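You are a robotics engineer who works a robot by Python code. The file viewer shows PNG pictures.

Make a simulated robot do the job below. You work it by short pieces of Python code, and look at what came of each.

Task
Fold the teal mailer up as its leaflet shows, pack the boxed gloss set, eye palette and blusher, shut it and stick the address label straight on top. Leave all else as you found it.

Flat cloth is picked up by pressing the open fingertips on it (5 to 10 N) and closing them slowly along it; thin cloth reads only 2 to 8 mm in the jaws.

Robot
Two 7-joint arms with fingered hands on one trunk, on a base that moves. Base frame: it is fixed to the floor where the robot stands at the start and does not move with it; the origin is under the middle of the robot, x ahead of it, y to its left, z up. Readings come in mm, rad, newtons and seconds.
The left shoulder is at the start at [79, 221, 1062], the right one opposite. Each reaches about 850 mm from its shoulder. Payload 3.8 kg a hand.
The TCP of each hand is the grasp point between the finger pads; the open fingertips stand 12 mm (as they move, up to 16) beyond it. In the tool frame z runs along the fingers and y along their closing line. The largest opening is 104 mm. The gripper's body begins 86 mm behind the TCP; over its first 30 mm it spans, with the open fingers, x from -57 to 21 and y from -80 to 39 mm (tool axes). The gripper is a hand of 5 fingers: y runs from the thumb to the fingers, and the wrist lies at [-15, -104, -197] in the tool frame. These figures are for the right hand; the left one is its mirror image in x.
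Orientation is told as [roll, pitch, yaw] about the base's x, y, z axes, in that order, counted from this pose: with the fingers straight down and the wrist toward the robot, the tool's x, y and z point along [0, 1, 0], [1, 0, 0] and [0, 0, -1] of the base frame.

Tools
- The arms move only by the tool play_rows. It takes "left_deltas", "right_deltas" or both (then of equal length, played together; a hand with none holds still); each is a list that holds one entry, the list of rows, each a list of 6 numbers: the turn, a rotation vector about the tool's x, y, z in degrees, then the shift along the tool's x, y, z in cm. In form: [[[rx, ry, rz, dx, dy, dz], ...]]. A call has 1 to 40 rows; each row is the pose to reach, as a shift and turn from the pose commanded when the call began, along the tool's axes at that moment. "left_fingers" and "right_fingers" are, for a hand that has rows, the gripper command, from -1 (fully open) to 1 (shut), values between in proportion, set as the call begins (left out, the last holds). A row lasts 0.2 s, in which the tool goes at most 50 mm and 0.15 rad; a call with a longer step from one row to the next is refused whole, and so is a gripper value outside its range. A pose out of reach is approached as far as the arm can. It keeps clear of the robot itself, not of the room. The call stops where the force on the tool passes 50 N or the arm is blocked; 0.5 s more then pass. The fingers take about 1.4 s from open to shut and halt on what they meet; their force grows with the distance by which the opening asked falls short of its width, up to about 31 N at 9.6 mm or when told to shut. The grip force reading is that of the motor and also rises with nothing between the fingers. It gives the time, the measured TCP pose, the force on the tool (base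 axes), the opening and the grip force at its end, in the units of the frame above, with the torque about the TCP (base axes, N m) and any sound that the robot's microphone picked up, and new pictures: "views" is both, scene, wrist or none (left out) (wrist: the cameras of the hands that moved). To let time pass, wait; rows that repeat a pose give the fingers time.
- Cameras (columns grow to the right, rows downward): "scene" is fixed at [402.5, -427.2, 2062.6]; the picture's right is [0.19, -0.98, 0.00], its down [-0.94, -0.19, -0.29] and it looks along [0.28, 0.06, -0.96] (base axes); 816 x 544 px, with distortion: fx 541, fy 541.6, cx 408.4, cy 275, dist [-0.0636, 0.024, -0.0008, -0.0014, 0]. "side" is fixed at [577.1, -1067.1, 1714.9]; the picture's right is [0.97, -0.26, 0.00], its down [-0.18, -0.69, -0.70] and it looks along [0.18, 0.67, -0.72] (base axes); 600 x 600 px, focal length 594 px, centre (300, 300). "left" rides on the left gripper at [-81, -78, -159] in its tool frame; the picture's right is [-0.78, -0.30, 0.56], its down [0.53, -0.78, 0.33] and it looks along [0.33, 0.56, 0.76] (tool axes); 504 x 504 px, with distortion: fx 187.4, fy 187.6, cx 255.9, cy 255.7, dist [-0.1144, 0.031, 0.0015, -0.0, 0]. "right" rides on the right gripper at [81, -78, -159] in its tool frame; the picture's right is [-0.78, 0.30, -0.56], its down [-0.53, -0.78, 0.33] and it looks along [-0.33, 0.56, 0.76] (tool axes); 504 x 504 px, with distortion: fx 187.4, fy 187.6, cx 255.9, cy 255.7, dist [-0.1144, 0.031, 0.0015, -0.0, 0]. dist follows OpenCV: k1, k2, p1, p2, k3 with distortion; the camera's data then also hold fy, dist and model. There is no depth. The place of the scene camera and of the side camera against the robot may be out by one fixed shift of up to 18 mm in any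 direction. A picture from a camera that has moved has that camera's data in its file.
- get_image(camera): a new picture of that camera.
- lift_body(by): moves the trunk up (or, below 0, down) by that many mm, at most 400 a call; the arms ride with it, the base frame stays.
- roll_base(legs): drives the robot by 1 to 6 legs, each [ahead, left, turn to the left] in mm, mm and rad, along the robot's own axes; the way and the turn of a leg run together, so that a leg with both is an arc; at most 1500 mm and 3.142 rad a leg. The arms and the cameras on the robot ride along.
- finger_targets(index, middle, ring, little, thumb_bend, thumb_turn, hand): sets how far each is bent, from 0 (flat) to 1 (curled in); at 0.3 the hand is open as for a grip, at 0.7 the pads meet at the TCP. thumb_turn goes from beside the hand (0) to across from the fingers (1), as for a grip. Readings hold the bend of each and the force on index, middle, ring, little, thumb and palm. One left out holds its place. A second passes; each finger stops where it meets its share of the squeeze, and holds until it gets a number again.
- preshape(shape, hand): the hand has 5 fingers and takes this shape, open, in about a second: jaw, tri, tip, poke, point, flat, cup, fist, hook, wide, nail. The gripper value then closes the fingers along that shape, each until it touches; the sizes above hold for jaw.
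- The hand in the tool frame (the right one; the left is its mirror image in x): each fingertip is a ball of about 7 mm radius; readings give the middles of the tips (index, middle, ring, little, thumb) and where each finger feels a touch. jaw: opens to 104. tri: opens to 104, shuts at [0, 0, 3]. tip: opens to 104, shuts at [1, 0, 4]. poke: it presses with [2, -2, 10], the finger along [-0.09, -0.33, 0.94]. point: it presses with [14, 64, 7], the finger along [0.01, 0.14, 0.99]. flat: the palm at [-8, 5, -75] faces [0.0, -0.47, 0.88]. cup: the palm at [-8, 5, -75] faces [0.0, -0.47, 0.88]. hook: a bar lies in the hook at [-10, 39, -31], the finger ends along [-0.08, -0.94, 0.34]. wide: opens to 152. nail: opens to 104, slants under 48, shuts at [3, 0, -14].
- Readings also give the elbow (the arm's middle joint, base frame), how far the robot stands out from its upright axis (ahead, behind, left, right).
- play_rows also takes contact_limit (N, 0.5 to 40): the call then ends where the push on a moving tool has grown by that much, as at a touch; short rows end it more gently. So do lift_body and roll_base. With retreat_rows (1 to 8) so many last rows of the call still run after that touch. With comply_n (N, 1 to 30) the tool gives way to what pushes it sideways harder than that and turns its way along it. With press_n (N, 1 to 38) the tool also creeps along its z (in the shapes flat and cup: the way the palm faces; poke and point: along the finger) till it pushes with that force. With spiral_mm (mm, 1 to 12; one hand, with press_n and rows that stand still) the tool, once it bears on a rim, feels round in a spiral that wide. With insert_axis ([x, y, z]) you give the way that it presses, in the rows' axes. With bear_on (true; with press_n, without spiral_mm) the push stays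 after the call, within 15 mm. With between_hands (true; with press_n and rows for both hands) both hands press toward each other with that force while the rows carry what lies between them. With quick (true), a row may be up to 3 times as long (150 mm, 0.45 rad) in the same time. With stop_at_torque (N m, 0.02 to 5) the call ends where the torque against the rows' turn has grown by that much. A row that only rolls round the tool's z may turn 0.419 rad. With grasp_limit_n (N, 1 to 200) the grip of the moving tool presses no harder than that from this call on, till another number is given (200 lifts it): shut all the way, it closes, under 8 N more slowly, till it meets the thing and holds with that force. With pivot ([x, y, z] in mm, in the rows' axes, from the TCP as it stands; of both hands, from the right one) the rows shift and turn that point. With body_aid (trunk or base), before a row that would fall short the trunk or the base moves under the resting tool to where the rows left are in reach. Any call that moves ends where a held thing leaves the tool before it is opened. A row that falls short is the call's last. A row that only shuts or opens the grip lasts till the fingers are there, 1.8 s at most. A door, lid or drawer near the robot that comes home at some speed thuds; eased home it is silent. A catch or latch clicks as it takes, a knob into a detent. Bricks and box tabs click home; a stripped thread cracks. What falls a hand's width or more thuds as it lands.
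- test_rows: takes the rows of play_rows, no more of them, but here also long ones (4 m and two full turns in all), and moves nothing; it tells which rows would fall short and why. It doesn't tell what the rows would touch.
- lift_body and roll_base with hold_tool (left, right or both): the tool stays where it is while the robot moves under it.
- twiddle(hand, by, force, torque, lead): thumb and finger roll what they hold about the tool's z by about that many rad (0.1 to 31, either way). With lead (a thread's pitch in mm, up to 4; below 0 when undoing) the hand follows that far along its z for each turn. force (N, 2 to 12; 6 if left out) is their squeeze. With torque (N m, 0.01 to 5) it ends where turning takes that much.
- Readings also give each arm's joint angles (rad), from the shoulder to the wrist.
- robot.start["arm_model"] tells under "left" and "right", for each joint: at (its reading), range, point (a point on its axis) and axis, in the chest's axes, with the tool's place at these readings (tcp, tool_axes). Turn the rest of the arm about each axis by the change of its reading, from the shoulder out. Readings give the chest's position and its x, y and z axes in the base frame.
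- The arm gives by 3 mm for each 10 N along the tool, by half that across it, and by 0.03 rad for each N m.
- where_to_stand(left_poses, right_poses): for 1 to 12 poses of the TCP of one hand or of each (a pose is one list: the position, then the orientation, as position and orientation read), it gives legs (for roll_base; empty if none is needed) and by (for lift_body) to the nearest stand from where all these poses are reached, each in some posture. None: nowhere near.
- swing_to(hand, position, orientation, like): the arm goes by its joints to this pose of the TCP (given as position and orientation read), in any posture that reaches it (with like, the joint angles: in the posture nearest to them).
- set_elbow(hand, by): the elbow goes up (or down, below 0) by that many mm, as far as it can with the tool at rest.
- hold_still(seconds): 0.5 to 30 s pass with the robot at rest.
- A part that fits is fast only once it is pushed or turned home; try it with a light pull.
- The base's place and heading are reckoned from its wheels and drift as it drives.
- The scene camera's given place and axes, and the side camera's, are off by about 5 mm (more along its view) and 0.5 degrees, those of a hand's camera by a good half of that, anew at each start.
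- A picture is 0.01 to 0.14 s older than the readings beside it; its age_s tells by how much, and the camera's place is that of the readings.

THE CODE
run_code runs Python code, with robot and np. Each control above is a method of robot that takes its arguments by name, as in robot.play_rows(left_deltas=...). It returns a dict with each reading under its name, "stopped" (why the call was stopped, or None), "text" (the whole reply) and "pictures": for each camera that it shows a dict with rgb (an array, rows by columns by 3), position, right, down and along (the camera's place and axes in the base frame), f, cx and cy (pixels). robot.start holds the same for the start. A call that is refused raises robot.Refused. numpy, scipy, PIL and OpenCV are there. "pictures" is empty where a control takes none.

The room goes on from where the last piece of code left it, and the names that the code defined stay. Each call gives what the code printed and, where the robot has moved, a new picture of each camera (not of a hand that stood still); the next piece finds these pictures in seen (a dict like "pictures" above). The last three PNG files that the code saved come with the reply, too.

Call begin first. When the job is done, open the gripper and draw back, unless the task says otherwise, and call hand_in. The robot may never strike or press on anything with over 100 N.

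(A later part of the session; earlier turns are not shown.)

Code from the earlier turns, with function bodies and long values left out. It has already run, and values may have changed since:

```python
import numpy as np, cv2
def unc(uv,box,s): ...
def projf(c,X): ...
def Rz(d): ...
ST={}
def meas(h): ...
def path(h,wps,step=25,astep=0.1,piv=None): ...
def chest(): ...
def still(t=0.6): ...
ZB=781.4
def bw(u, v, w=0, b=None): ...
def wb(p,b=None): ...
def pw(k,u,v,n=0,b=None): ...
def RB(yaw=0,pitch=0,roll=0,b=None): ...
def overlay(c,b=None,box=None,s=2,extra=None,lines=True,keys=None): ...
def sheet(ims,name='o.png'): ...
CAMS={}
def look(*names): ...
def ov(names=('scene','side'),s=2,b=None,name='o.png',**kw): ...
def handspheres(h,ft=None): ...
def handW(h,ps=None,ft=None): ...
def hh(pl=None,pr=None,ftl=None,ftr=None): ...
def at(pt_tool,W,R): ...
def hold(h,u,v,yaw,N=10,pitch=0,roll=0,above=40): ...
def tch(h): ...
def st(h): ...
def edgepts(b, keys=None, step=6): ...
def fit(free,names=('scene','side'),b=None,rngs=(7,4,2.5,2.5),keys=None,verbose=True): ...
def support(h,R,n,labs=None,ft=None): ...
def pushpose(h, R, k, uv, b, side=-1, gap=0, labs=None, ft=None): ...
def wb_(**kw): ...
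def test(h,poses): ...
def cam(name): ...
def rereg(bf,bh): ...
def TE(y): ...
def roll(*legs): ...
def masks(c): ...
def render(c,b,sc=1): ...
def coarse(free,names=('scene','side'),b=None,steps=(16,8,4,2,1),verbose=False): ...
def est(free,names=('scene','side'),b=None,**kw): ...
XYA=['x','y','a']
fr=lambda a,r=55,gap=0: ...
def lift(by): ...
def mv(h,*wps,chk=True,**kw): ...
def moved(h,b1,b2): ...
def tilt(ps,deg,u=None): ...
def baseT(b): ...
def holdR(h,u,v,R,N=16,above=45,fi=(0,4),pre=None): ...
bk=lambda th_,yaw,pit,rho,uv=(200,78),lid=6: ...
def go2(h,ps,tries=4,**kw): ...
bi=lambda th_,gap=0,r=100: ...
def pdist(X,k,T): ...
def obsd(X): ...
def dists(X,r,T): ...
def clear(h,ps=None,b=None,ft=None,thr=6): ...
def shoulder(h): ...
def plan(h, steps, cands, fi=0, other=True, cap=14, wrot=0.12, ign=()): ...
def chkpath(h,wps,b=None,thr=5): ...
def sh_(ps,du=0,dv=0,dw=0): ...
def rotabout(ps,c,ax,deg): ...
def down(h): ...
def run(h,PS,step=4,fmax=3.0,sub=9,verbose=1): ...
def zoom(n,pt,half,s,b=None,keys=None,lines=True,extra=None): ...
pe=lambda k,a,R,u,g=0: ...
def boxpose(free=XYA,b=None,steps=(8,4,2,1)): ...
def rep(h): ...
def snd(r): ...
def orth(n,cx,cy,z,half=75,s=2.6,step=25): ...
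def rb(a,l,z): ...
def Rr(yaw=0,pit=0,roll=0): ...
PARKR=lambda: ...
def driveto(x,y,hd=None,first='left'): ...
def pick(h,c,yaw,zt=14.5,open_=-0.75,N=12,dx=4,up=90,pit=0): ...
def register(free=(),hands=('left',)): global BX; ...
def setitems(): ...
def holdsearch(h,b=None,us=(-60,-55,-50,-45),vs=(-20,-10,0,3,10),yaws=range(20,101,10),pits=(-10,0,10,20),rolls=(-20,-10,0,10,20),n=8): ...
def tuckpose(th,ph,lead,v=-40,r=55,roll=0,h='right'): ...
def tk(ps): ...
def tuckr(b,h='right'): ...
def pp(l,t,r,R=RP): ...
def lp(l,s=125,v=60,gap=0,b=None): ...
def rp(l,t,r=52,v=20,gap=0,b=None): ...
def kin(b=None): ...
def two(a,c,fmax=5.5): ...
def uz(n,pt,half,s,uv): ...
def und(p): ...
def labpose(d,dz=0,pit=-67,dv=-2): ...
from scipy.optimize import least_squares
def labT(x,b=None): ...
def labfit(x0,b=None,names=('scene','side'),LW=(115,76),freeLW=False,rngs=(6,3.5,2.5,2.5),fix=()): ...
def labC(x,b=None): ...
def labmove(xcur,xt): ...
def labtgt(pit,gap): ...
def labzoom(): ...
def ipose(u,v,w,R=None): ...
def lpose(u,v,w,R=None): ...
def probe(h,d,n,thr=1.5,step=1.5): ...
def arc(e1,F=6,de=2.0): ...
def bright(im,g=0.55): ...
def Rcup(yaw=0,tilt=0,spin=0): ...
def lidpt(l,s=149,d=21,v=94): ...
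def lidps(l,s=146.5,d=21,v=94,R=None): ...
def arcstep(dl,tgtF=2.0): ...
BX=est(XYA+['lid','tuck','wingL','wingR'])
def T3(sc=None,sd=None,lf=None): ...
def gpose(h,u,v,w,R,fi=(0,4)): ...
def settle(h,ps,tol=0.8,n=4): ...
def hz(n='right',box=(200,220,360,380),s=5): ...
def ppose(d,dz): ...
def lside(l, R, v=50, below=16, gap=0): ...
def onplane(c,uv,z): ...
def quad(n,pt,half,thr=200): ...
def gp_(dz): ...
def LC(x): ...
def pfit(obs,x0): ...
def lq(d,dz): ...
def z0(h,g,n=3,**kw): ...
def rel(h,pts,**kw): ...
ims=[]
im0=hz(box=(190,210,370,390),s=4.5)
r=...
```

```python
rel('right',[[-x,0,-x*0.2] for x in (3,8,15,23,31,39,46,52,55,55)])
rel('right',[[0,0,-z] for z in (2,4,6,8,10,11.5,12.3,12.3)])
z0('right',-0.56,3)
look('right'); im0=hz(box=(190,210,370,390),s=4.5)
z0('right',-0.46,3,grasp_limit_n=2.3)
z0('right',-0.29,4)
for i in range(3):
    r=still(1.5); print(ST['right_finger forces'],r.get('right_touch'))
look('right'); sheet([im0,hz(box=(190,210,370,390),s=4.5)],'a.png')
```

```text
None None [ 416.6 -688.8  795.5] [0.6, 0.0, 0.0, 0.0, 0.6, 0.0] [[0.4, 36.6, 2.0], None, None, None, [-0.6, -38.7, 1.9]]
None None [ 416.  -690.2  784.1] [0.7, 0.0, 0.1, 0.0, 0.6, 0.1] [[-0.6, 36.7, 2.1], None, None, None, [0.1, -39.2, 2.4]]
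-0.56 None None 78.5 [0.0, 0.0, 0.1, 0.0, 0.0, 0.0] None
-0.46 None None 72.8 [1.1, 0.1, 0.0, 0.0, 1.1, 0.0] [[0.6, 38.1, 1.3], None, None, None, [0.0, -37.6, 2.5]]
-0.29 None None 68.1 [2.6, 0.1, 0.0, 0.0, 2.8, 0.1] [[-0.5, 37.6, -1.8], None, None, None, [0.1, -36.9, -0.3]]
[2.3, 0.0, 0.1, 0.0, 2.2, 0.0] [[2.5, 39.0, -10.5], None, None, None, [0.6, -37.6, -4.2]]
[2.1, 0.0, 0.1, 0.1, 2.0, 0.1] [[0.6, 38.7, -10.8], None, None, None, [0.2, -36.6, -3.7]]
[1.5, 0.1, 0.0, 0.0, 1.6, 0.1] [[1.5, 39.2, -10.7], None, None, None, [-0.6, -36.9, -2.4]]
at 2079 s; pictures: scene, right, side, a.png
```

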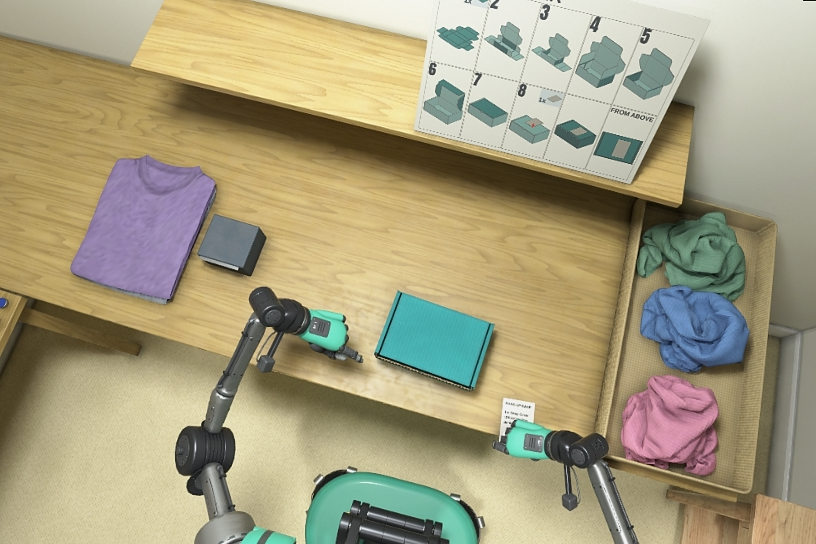

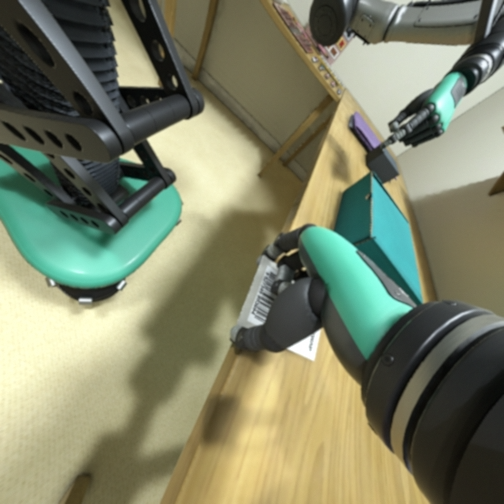

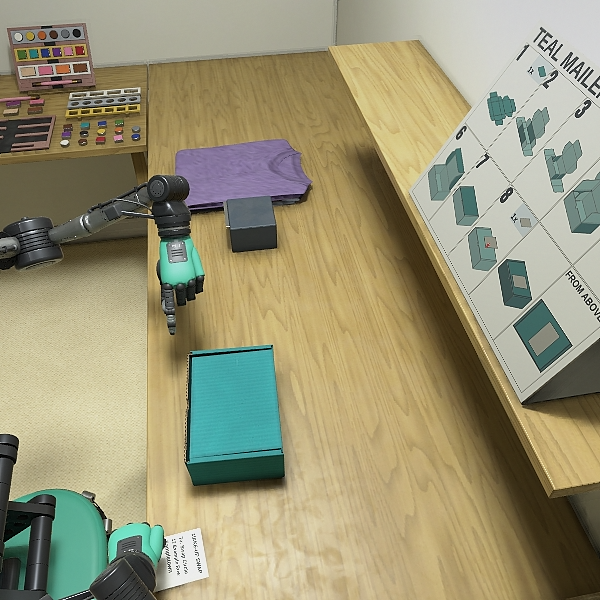

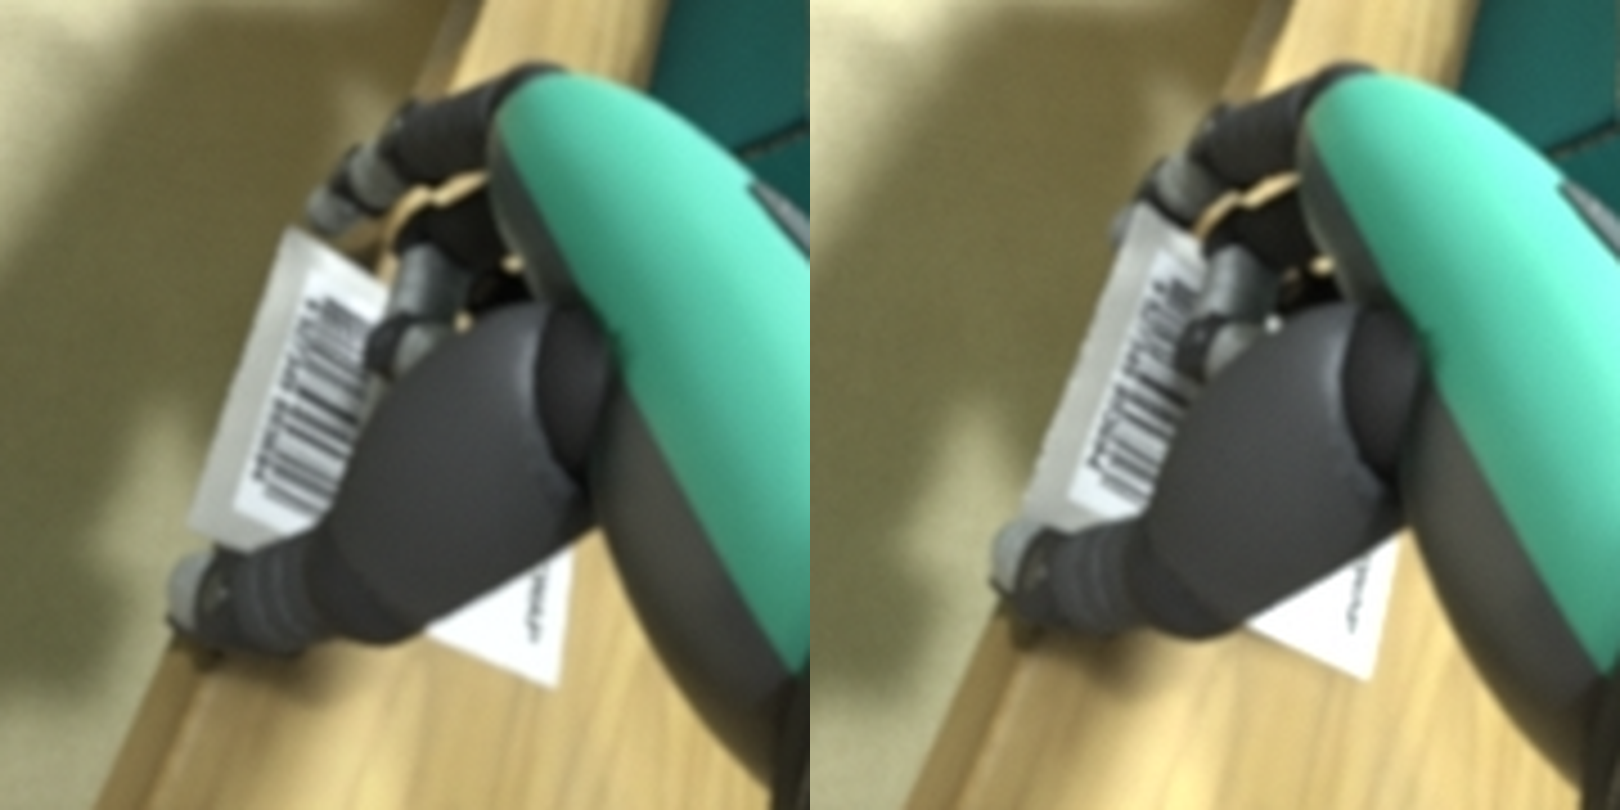

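```python
z0('right',-0.42,3); z0('right',-0.5,3); z0('right',-0.58,3)
look('right'); im0=hz(box=(190,210,370,390),s=4.5)
z0('right',-0.31,6,grasp_limit_n=1.3)
for i in range(4):
    r=still(1.5); print(ST['right_finger forces'],r.get('right_touch'),ST['right_opening'])
look('right'); sheet([im0,hz(box=(190,210,370,390),s=4.5)],'a.png')
```

```text
-0.42 None None 70.7 [0.1, 0.0, 0.0, 0.0, 0.1, 0.0] None
-0.5 None None 73.9 [0.0, 0.0, 0.0, 0.0, 0.1, 0.0] None
-0.58 None None 77.7 [0.1, 0.1, 0.0, 0.0, 0.1, 0.1] None
-0.31 None None 72.8 [1.6, 0.1, 0.1, 0.0, 1.7, 0.0] [[0.1, 38.1, 3.4], None, None, None, [0.1, -38.2, 2.7]]
[1.6, 0.2, 0.0, 0.0, 1.6, 0.1] [[0.2, 38.6, 3.1], None, None, None, [-0.5, -39.0, 2.7]] 72.8
[1.5, 0.0, 0.0, 0.0, 1.5, 0.1] [[0.1, 38.1, 3.3], None, None, None, [-0.5, -37.7, 2.4]] 72.8
[1.5, 0.0, 0.1, 0.1, 1.6, 0.1] [[0.3, 38.1, 2.7], None, None, None, [-0.3, -38.7, 2.9]] 72.8
[1.6, 0.0, 0.0, 0.0, 1.5, 0.1] [[-0.1, 37.7, 3.4], None, None, None, [-0.1, -38.2, 3.4]] 72.8
at 2095 s; pictures: scene, right, side, a.png
```

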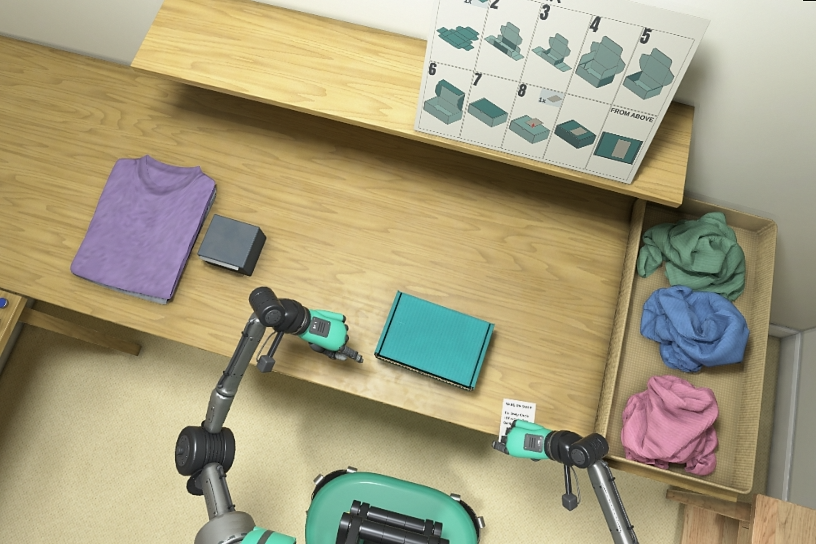

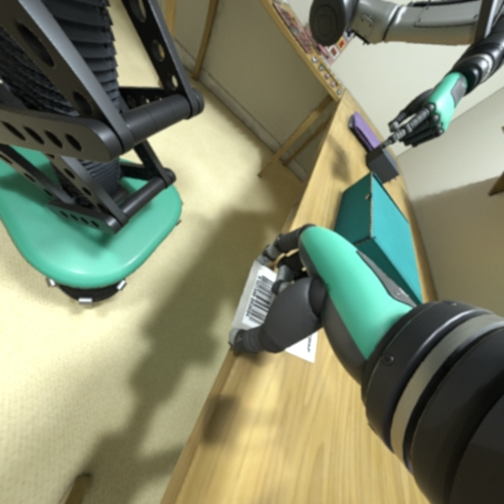

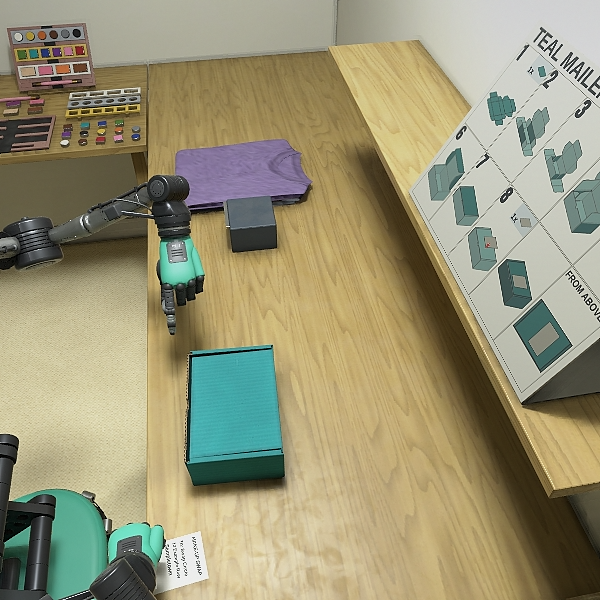

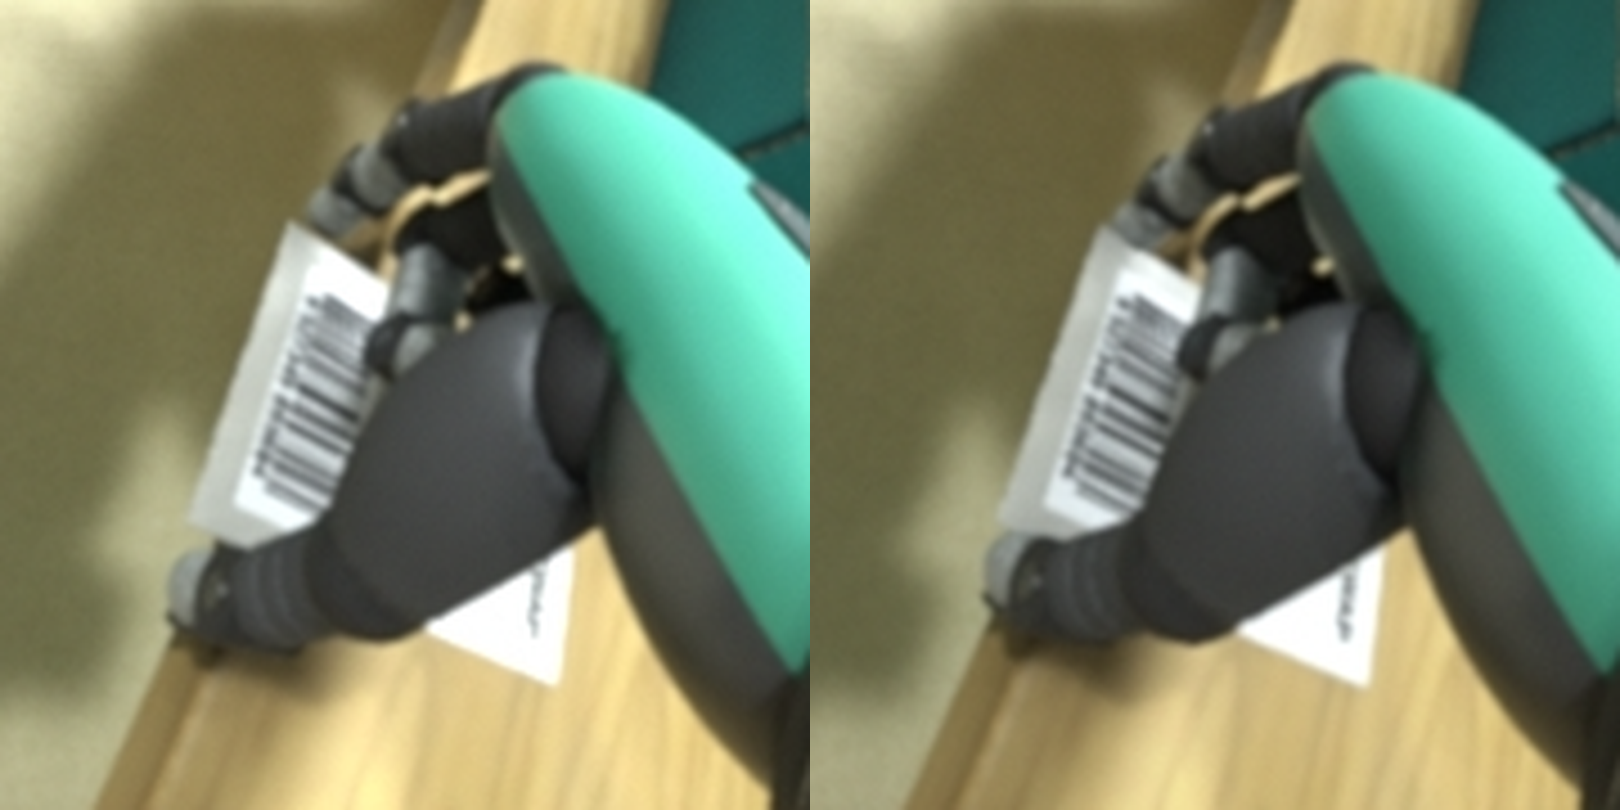

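```python
im0=hz(box=(190,210,370,390),s=4.5)
rel('right',[[0,0,z] for z in (2,4,7,10,13)]+[[x,0,13+x*0.3] for x in (4,10,18,26,34,42,50,55)])
look('right'); im1=hz(box=(190,210,370,390),s=4.5)
for i in range(2):
    r=still(2); print(ST['right_finger forces'],r.get('right_touch'))
look('right','scene','side'); sheet([im1,hz(box=(190,210,370,390),s=4.5)],'a.png')
```

```text
None None [ 473.  -689.7  814. ] [1.5, 0.0, 0.1, 0.0, 1.6, 0.0] [[-0.2, 37.0, 3.6], None, None, None, [0.3, -38.3, 3.0]]
[1.6, 0.0, 0.0, 0.1, 1.5, 0.0] [[0.3, 37.1, 3.8], None, None, None, [-0.2, -38.8, 2.8]]
[1.7, 0.0, 0.1, 0.0, 1.6, 0.0] [[0.2, 37.3, 3.7], None, None, None, [-0.2, -38.8, 3.5]]
at 2102 s; pictures: scene, right, side, a.png
```

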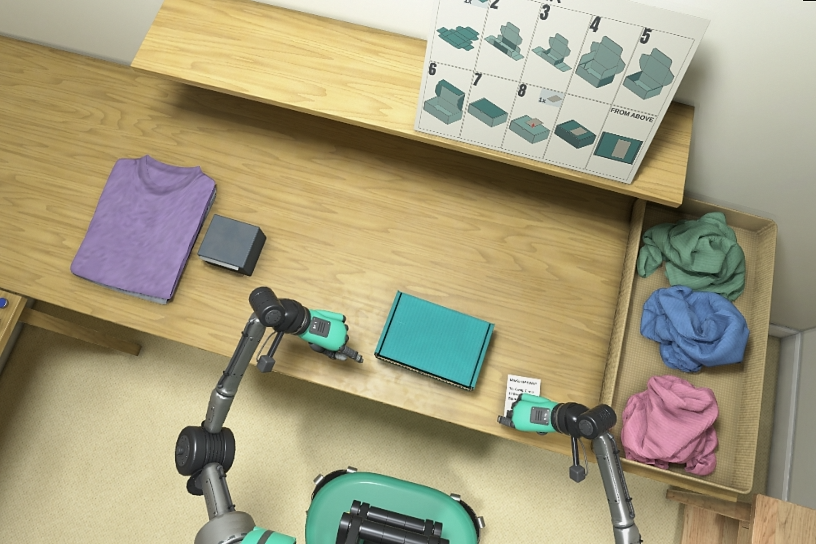

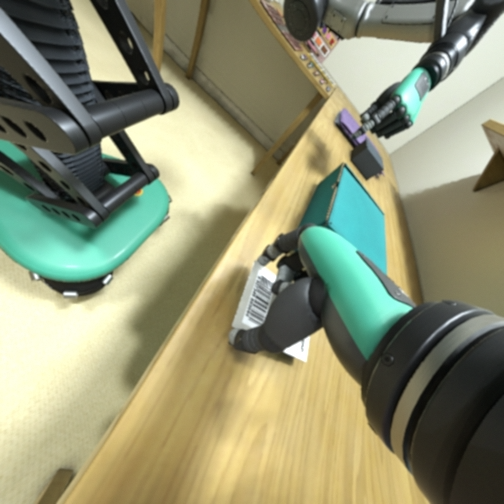

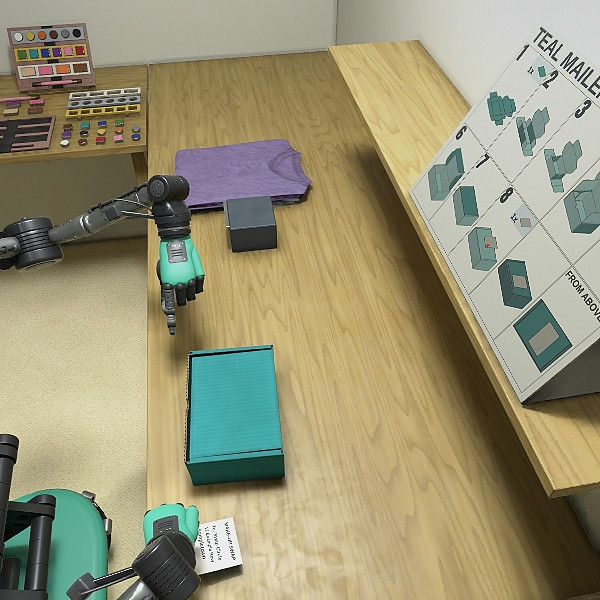

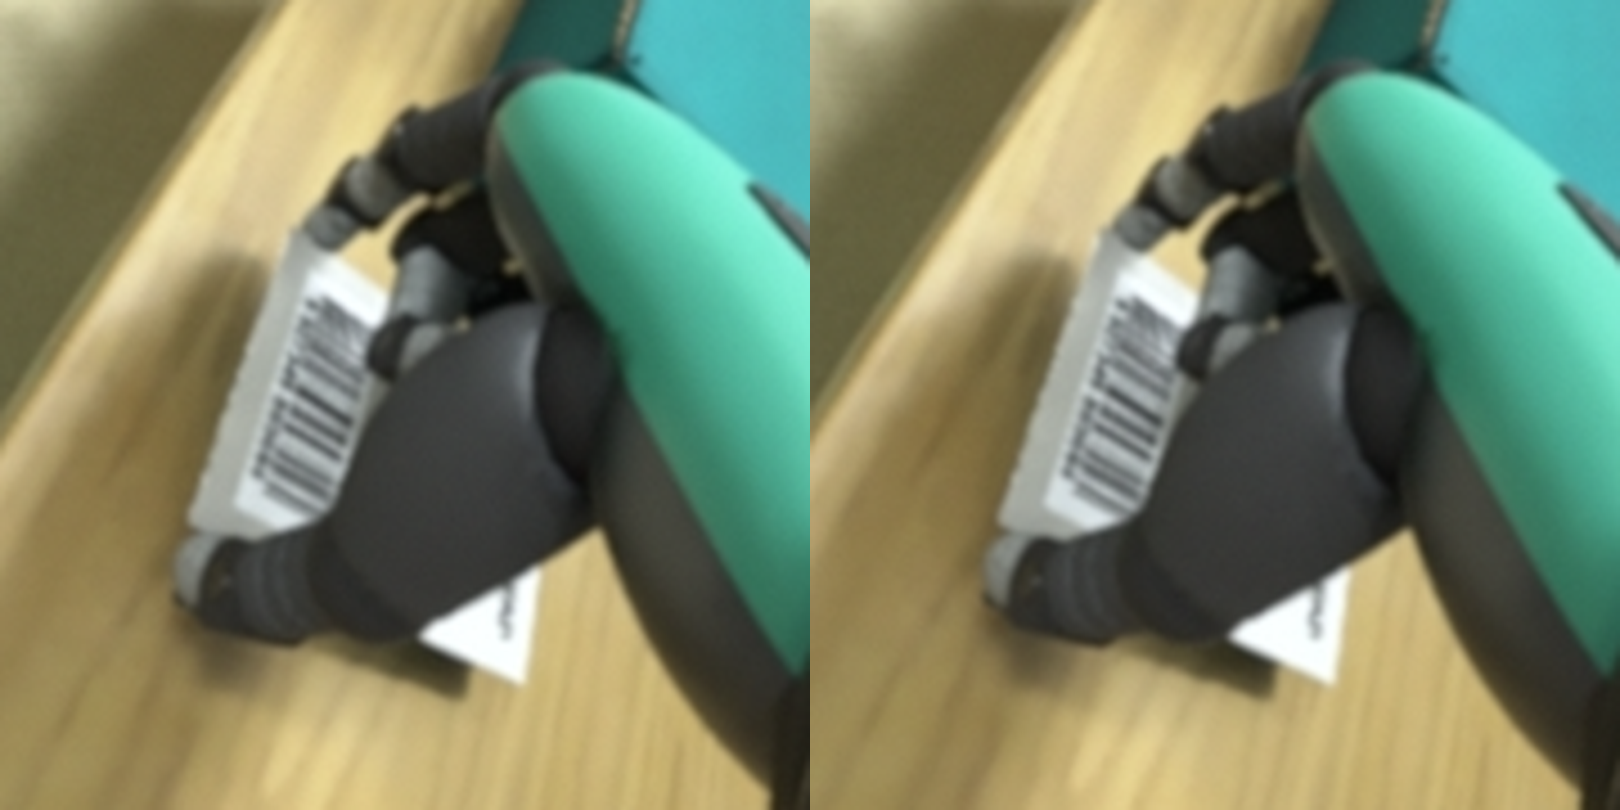

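```python
p,R=meas('right')
obs=[('right',k,unc(q,(190,210),4.5)) for k,q in (('FL',(293,229)),('FR',(186,524)),('BR',(524,686)))]
def res(x):
    C,Rl=LC(x); a=[projf(CAMS['right'],C[k])[0]-np.array(uv) for n,k,uv in obs]
    t=[(p+R@np.array(q)-x[:3])@Rl for q in ([0.1,37.3,3.6],[0,-38.7,3.1])]
    return np.r_[np.concatenate(a),t[0][2],t[1][2],0.5*(t[0][1]+t[1][1])]
so=least_squares(res,[p[0]+47,p[1],p[2]-8,0.5,6,0]); x=so.x; C,Rl=LC(x); print(np.round(so.fun,1),np.round(x,1))
hy=np.degrees(ST['right_orientation'][2])-90; print('hand yaw',hy,'label yaw',x[3]); pin=(p+R@[0,0,3.4]-x[:3])@Rl; print('pinch in label',np.round(pin,1))
bf=fit(XYA,rngs=(4,2.5,2.5)); bh=fit(XYA,names=('right',),b=bf,rngs=(4,2.5,2.5))
BX.update(x=617.8,y=-468.8,a=-9.4)
dy=x[3]-hy; RG=RB(90-dy,0,0)
def tcp(w,u=0,v=-19): return (bw(u+pin[0],v+pin[1],w),RG)
W=[(np.array([p[0]+15,p[1]+10,ZB+101]),R),tcp(101,v=-150),tcp(101)]
print(chkpath('right',W,thr=10),hh(pr=W[-1])[0],test('right',path('right',W,40,0.2)).split('\n')[0])
mv('right',W[0],step=6); print(ST['right_finger forces'],ST.get('right_touch'))
mv('right',W[1],step=7,astep=0.02); print(ST['right_finger forces'],ST.get('right_touch'))
look('right'); hz(box=(190,210,370,390),s=4.5).save('a.png')
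```

```text
[ 0.1 -0.6  0.3 -0.2  0.   0.1  0.2  0.2  0.7] [ 520.5 -690.5  805.9    0.8    5.6   -0.1]
hand yaw 0.5846274101831455 label yaw 0.7828047583625867
pinch in label [-47.8   1.4   0.2]
fit {'x': 618.2, 'y': -467.8, 'a': -9.6} n 583 med 0.37
fit {'x': 621.7, 'y': -460.9, 'a': -9.4} n 215 med 0.37
{} 106 every row is in reach
[1.6, 0.1, 0.0, 0.0, 1.6, 0.0] [[-0.2, 37.8, 4.1], None, None, None, [-0.1, -38.7, 2.2]]
[1.7, 0.0, 0.0, 0.0, 1.6, 0.0] [[0.0, 37.5, 4.0], None, None, None, [0.4, -38.9, 3.7]]
at 2108 s; pictures: scene, right, side, a.png
```

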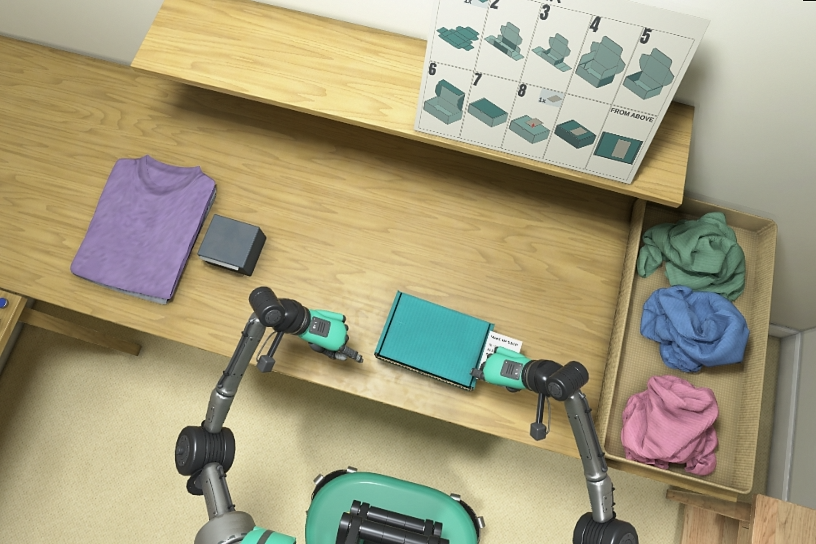

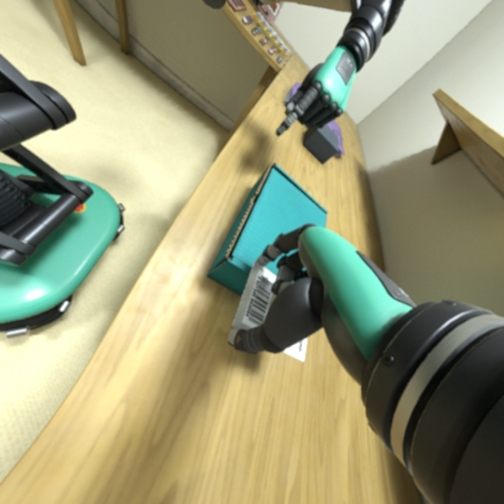

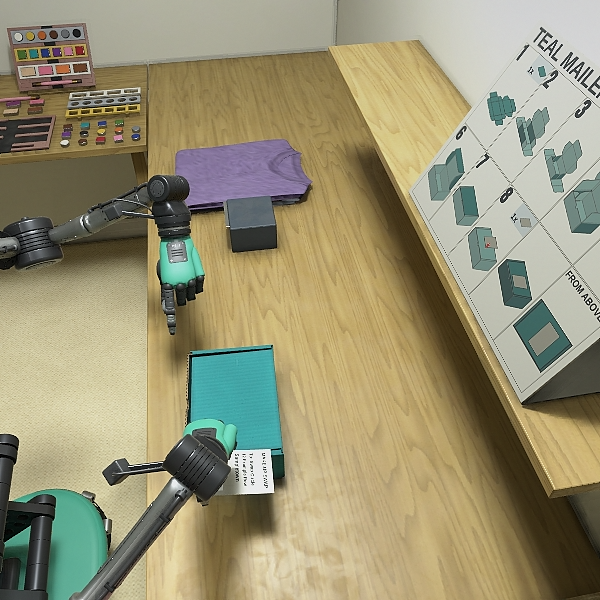

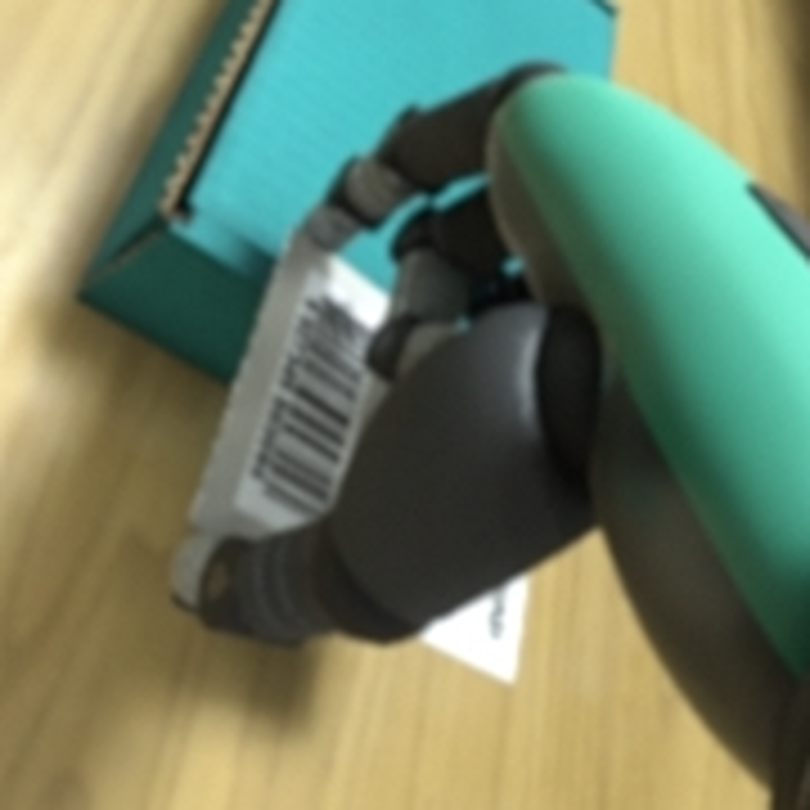

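```python
mv('right',tcp(103,v=-140),tcp(103),step=6); print(ST['right_finger forces'],ST.get('right_touch'))
look('scene','side','left','right')
xl=labfit([0,-19,95,0,8,0],LW=(116.5,77.2),rngs=(6,4,2.5),names=('scene','side','left','right'))
print(np.round(wb(labC(xl)),1), np.round(wb(meas('right')[0]),1))
sheet([hz(box=(170,180,390,400),s=3.8),zoom('side',bw(0,-19,85),70,6,lines=False)],'a.png')
```

```text
[1.5, 0.0, 0.0, 0.1, 1.6, 0.0] [[-0.2, 37.1, 3.7], None, None, None, [-0.5, -38.8, 3.1]]
label u,v,w,yaw,pitch,roll,L,W [ -0.8 -18.5  94.6  -0.3   7.6  -0.6 116.5  77.2] n [36, 34, 10, 7] med 0.17
[[ 57.1  19.8  86.5]
 [ 56.8 -57.4  87.3]
 [-58.7 -56.7 102.7]
 [-58.4  20.5 101.8]] [-48.1 -16.4 101.9]
at 2113 s; pictures: scene, right, side, a.png
```

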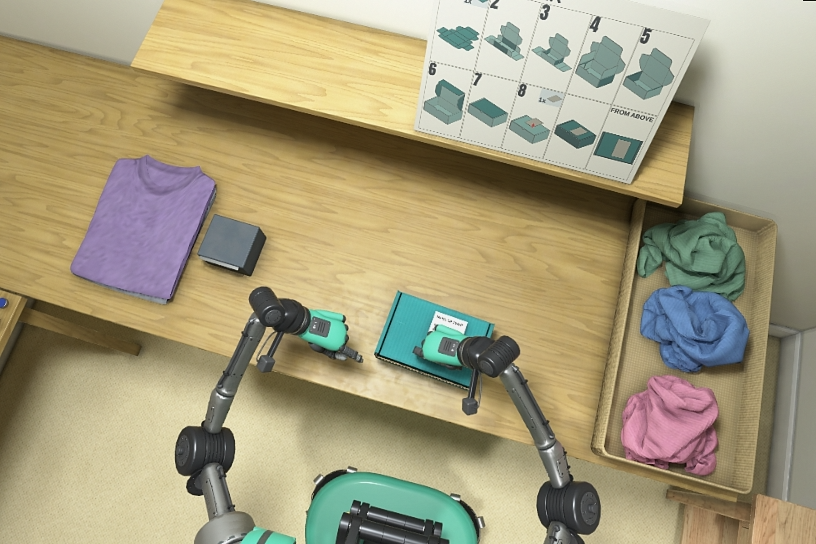

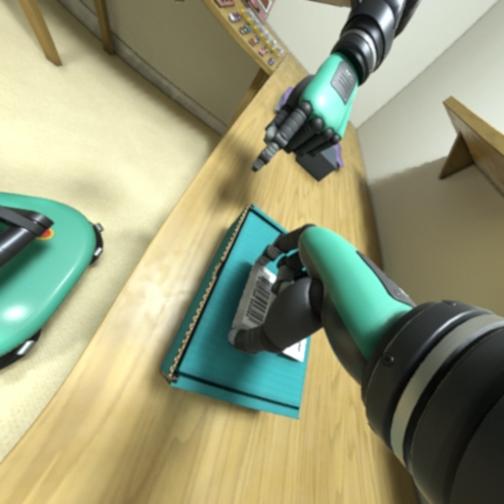

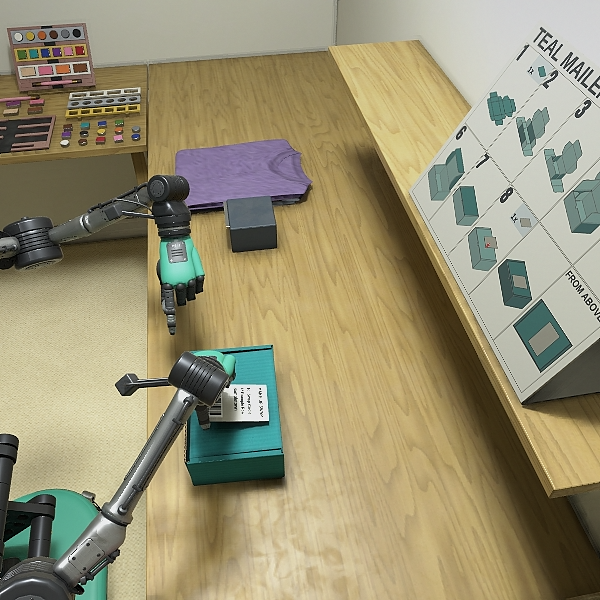

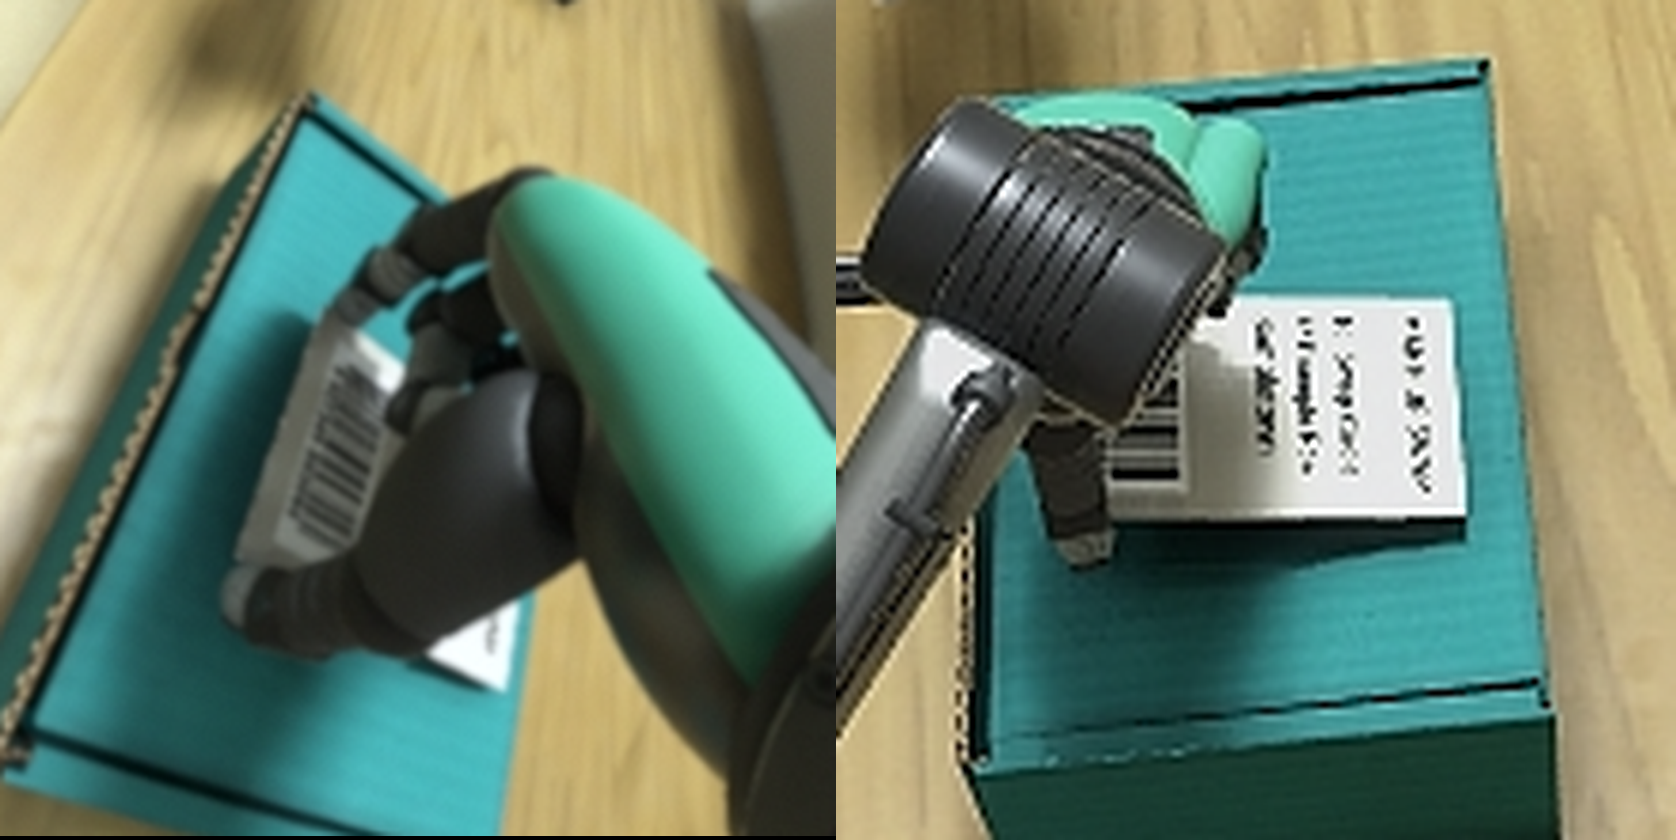

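```python
ims=[hz(box=(200,220,340,380),s=4.2)]
ex=Rz(BX['a'])@np.array([1.,0,0])
rel('right',[ex*0.1*k+[0,0,-1.5*k] for k in range(1,10)]+[ex*0.9+[0,0,-13.5]]); print(np.round(wb(meas('right')[0]),1))
look('right'); ims.append(hz(box=(200,220,340,380),s=4.2))
rel('right',[[0,0,-1.0*k] for k in (1,2,3,4,4)]); print(np.round(wb(meas('right')[0]),1),ST['right_wrist_force'])
look('scene','side','left','right'); ims.append(hz(box=(200,220,340,380),s=4.2))
xl=labfit([0,-19,80,0,3,0],LW=(116.5,77.2),rngs=(6,4,2.5),names=('scene','side','left','right'))
print(np.round(wb(labC(xl)),1))
sheet(ims,'a.png'); zoom('side',bw(0,-19,85),50,9,lines=False).save('b.png')
```

```text
None None [ 569.1 -478.1  871.2] [1.6, 0.0, 0.0, 0.0, 1.6, 0.0] [[0.8, 36.8, 3.5], None, None, None, [0.0, -38.8, 2.9]]
[-46.5 -17.1  89.8]
None None [ 569.6 -476.4  867.3] [1.6, 0.0, 0.1, 0.1, 1.6, 0.0] [[-0.2, 35.8, 4.3], None, None, None, [0.5, -39.8, 3.4]]
[-46.3 -15.4  85.9] [0.4, 0.1, 0.5]
label u,v,w,yaw,pitch,roll,L,W [  0.6 -17.7  80.5   0.2  -0.7   0.7 116.5  77.2] n [38, 43, 29, 14] med 0.3
[[ 58.6  21.2  81.7]
 [ 59.  -56.   80.8]
 [-57.5 -56.5  79.3]
 [-57.9  20.7  80.3]]
at 2117 s; pictures: scene, right, side, a.png, b.png
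```

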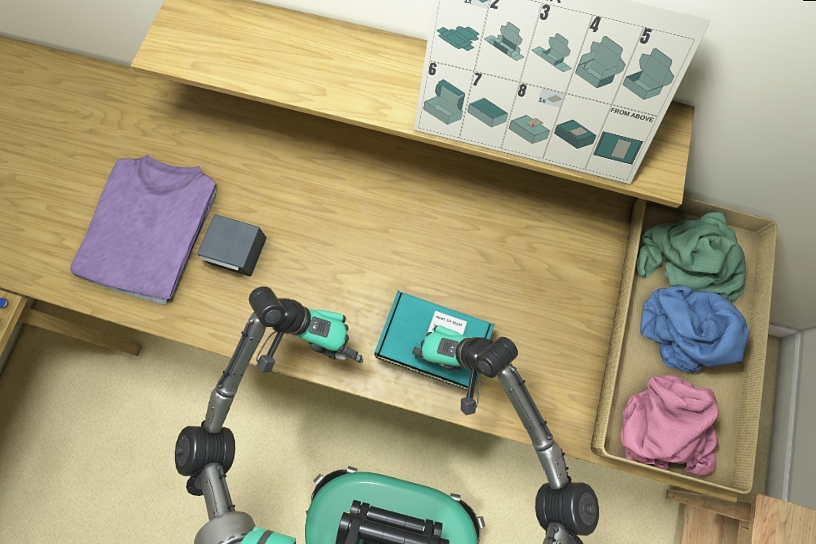

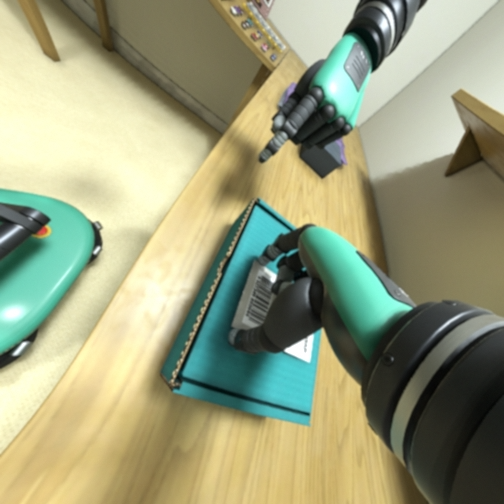

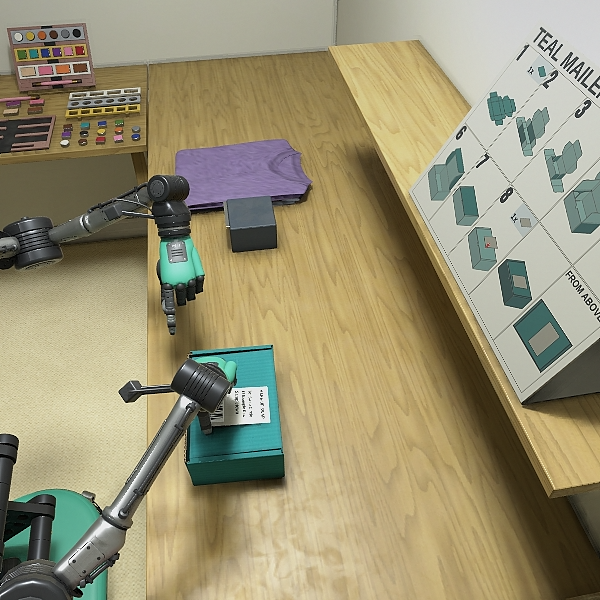

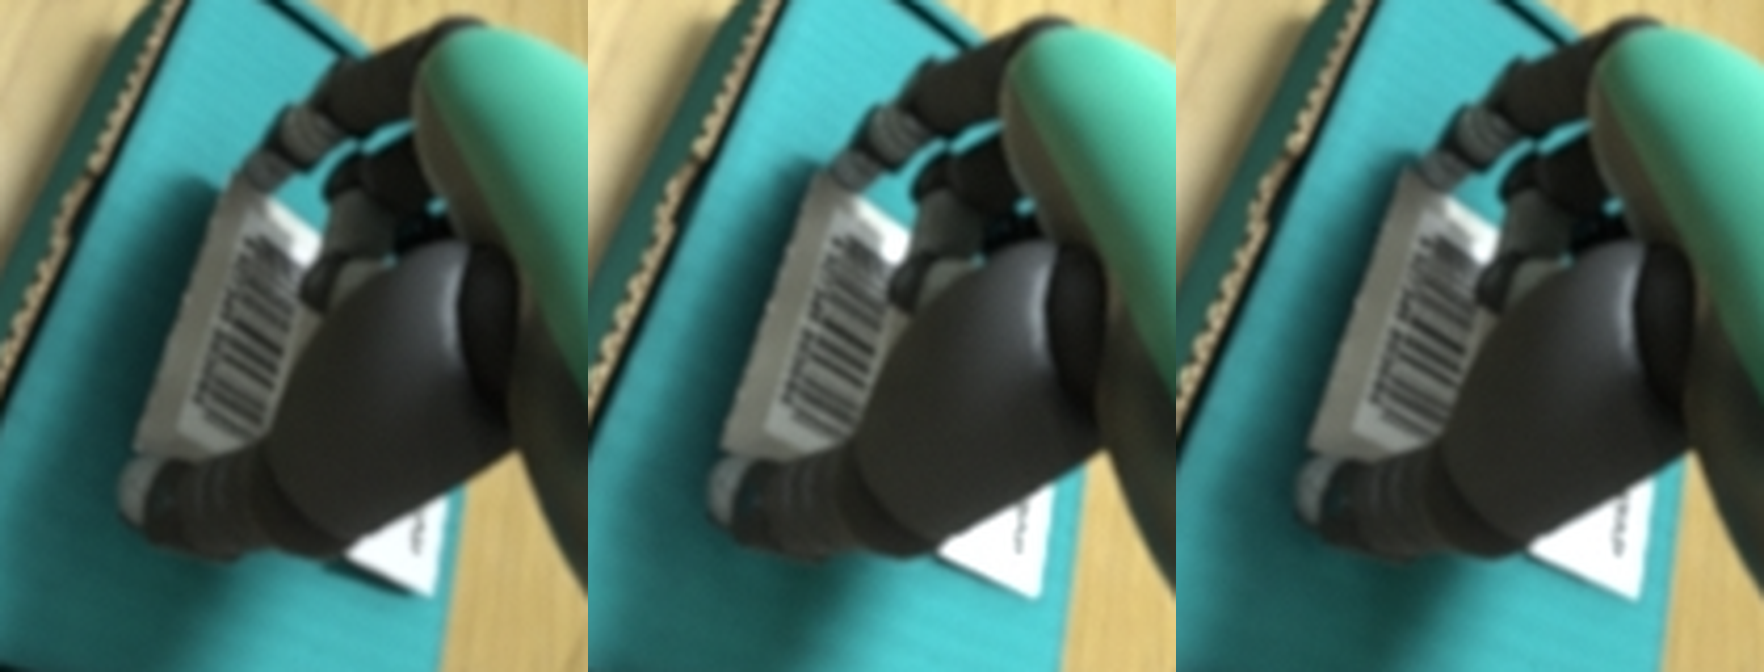

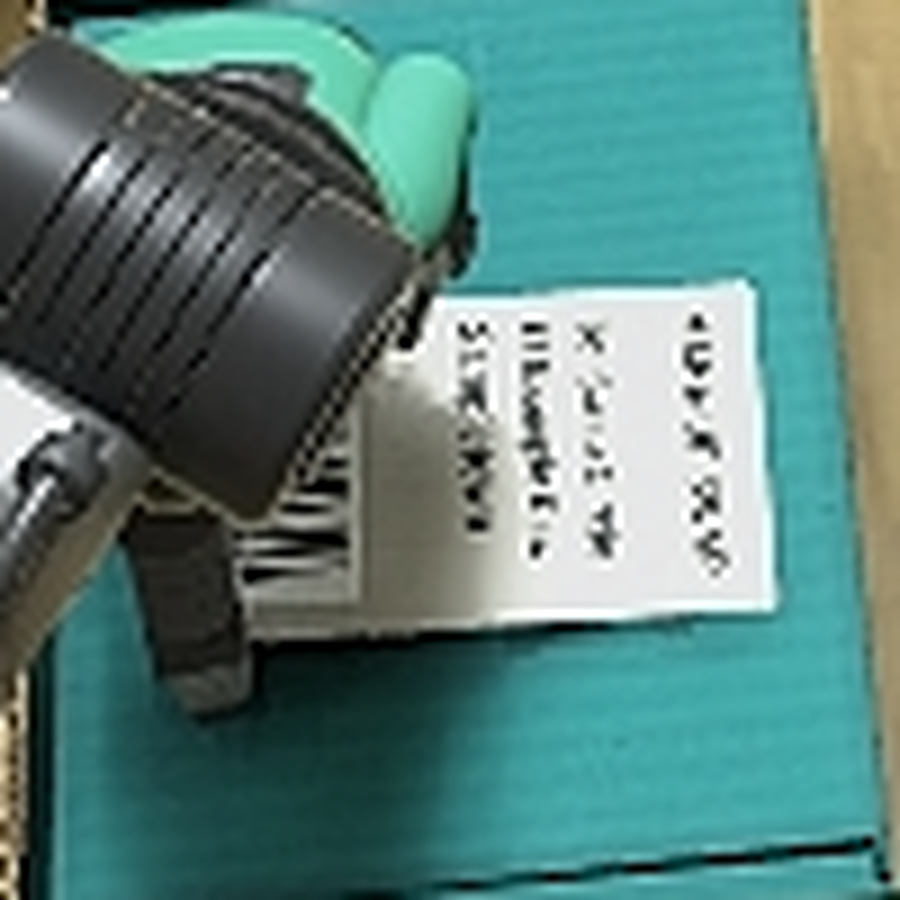

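```python
r=still(1.5); F0=np.array(ST['right_wrist_force']); print(F0)
for dz in (1.5,0.8,0.8,0.8,0.8,0.7,0.7):
    r=rel('right',[[0,0,-dz]]*2); r=still(1.0); F=np.array(ST['right_wrist_force'])-F0
    t=r.get('right_touch'); print('   w',np.round(wb(meas('right')[0])[2],1),np.round(F,2),ST['right_finger forces'],t)
    if F[2]>0.35 or t is None or t[0] is None or t[4] is None or max(t[0][2],t[4][2])>5.5 or abs(ST['right_finger forces'][0]-1.6)>0.4: break
look('right','side'); sheet([hz(box=(200,220,340,380),s=5),zoom('side',bw(0,-19,85),50,8,lines=False)],'a.png')
```

```text
[-0.2 -0.4 -0.6]
None None [ 570.3 -476.7  865.7] [2.9, 0.0, 0.0, 0.0, 1.7, 0.0] [[0.5, 41.0, 6.1], None, None, None, [-0.4, -38.3, 2.3]]
   w 84.2 [0.  1.1 1.9] [3.2, 0.1, 0.0, 0.0, 1.7, 0.0] [[1.4, 42.2, 7.3], None, None, None, [-0.3, -38.7, 2.9]]
at 2120 s; pictures: scene, side, a.png
```

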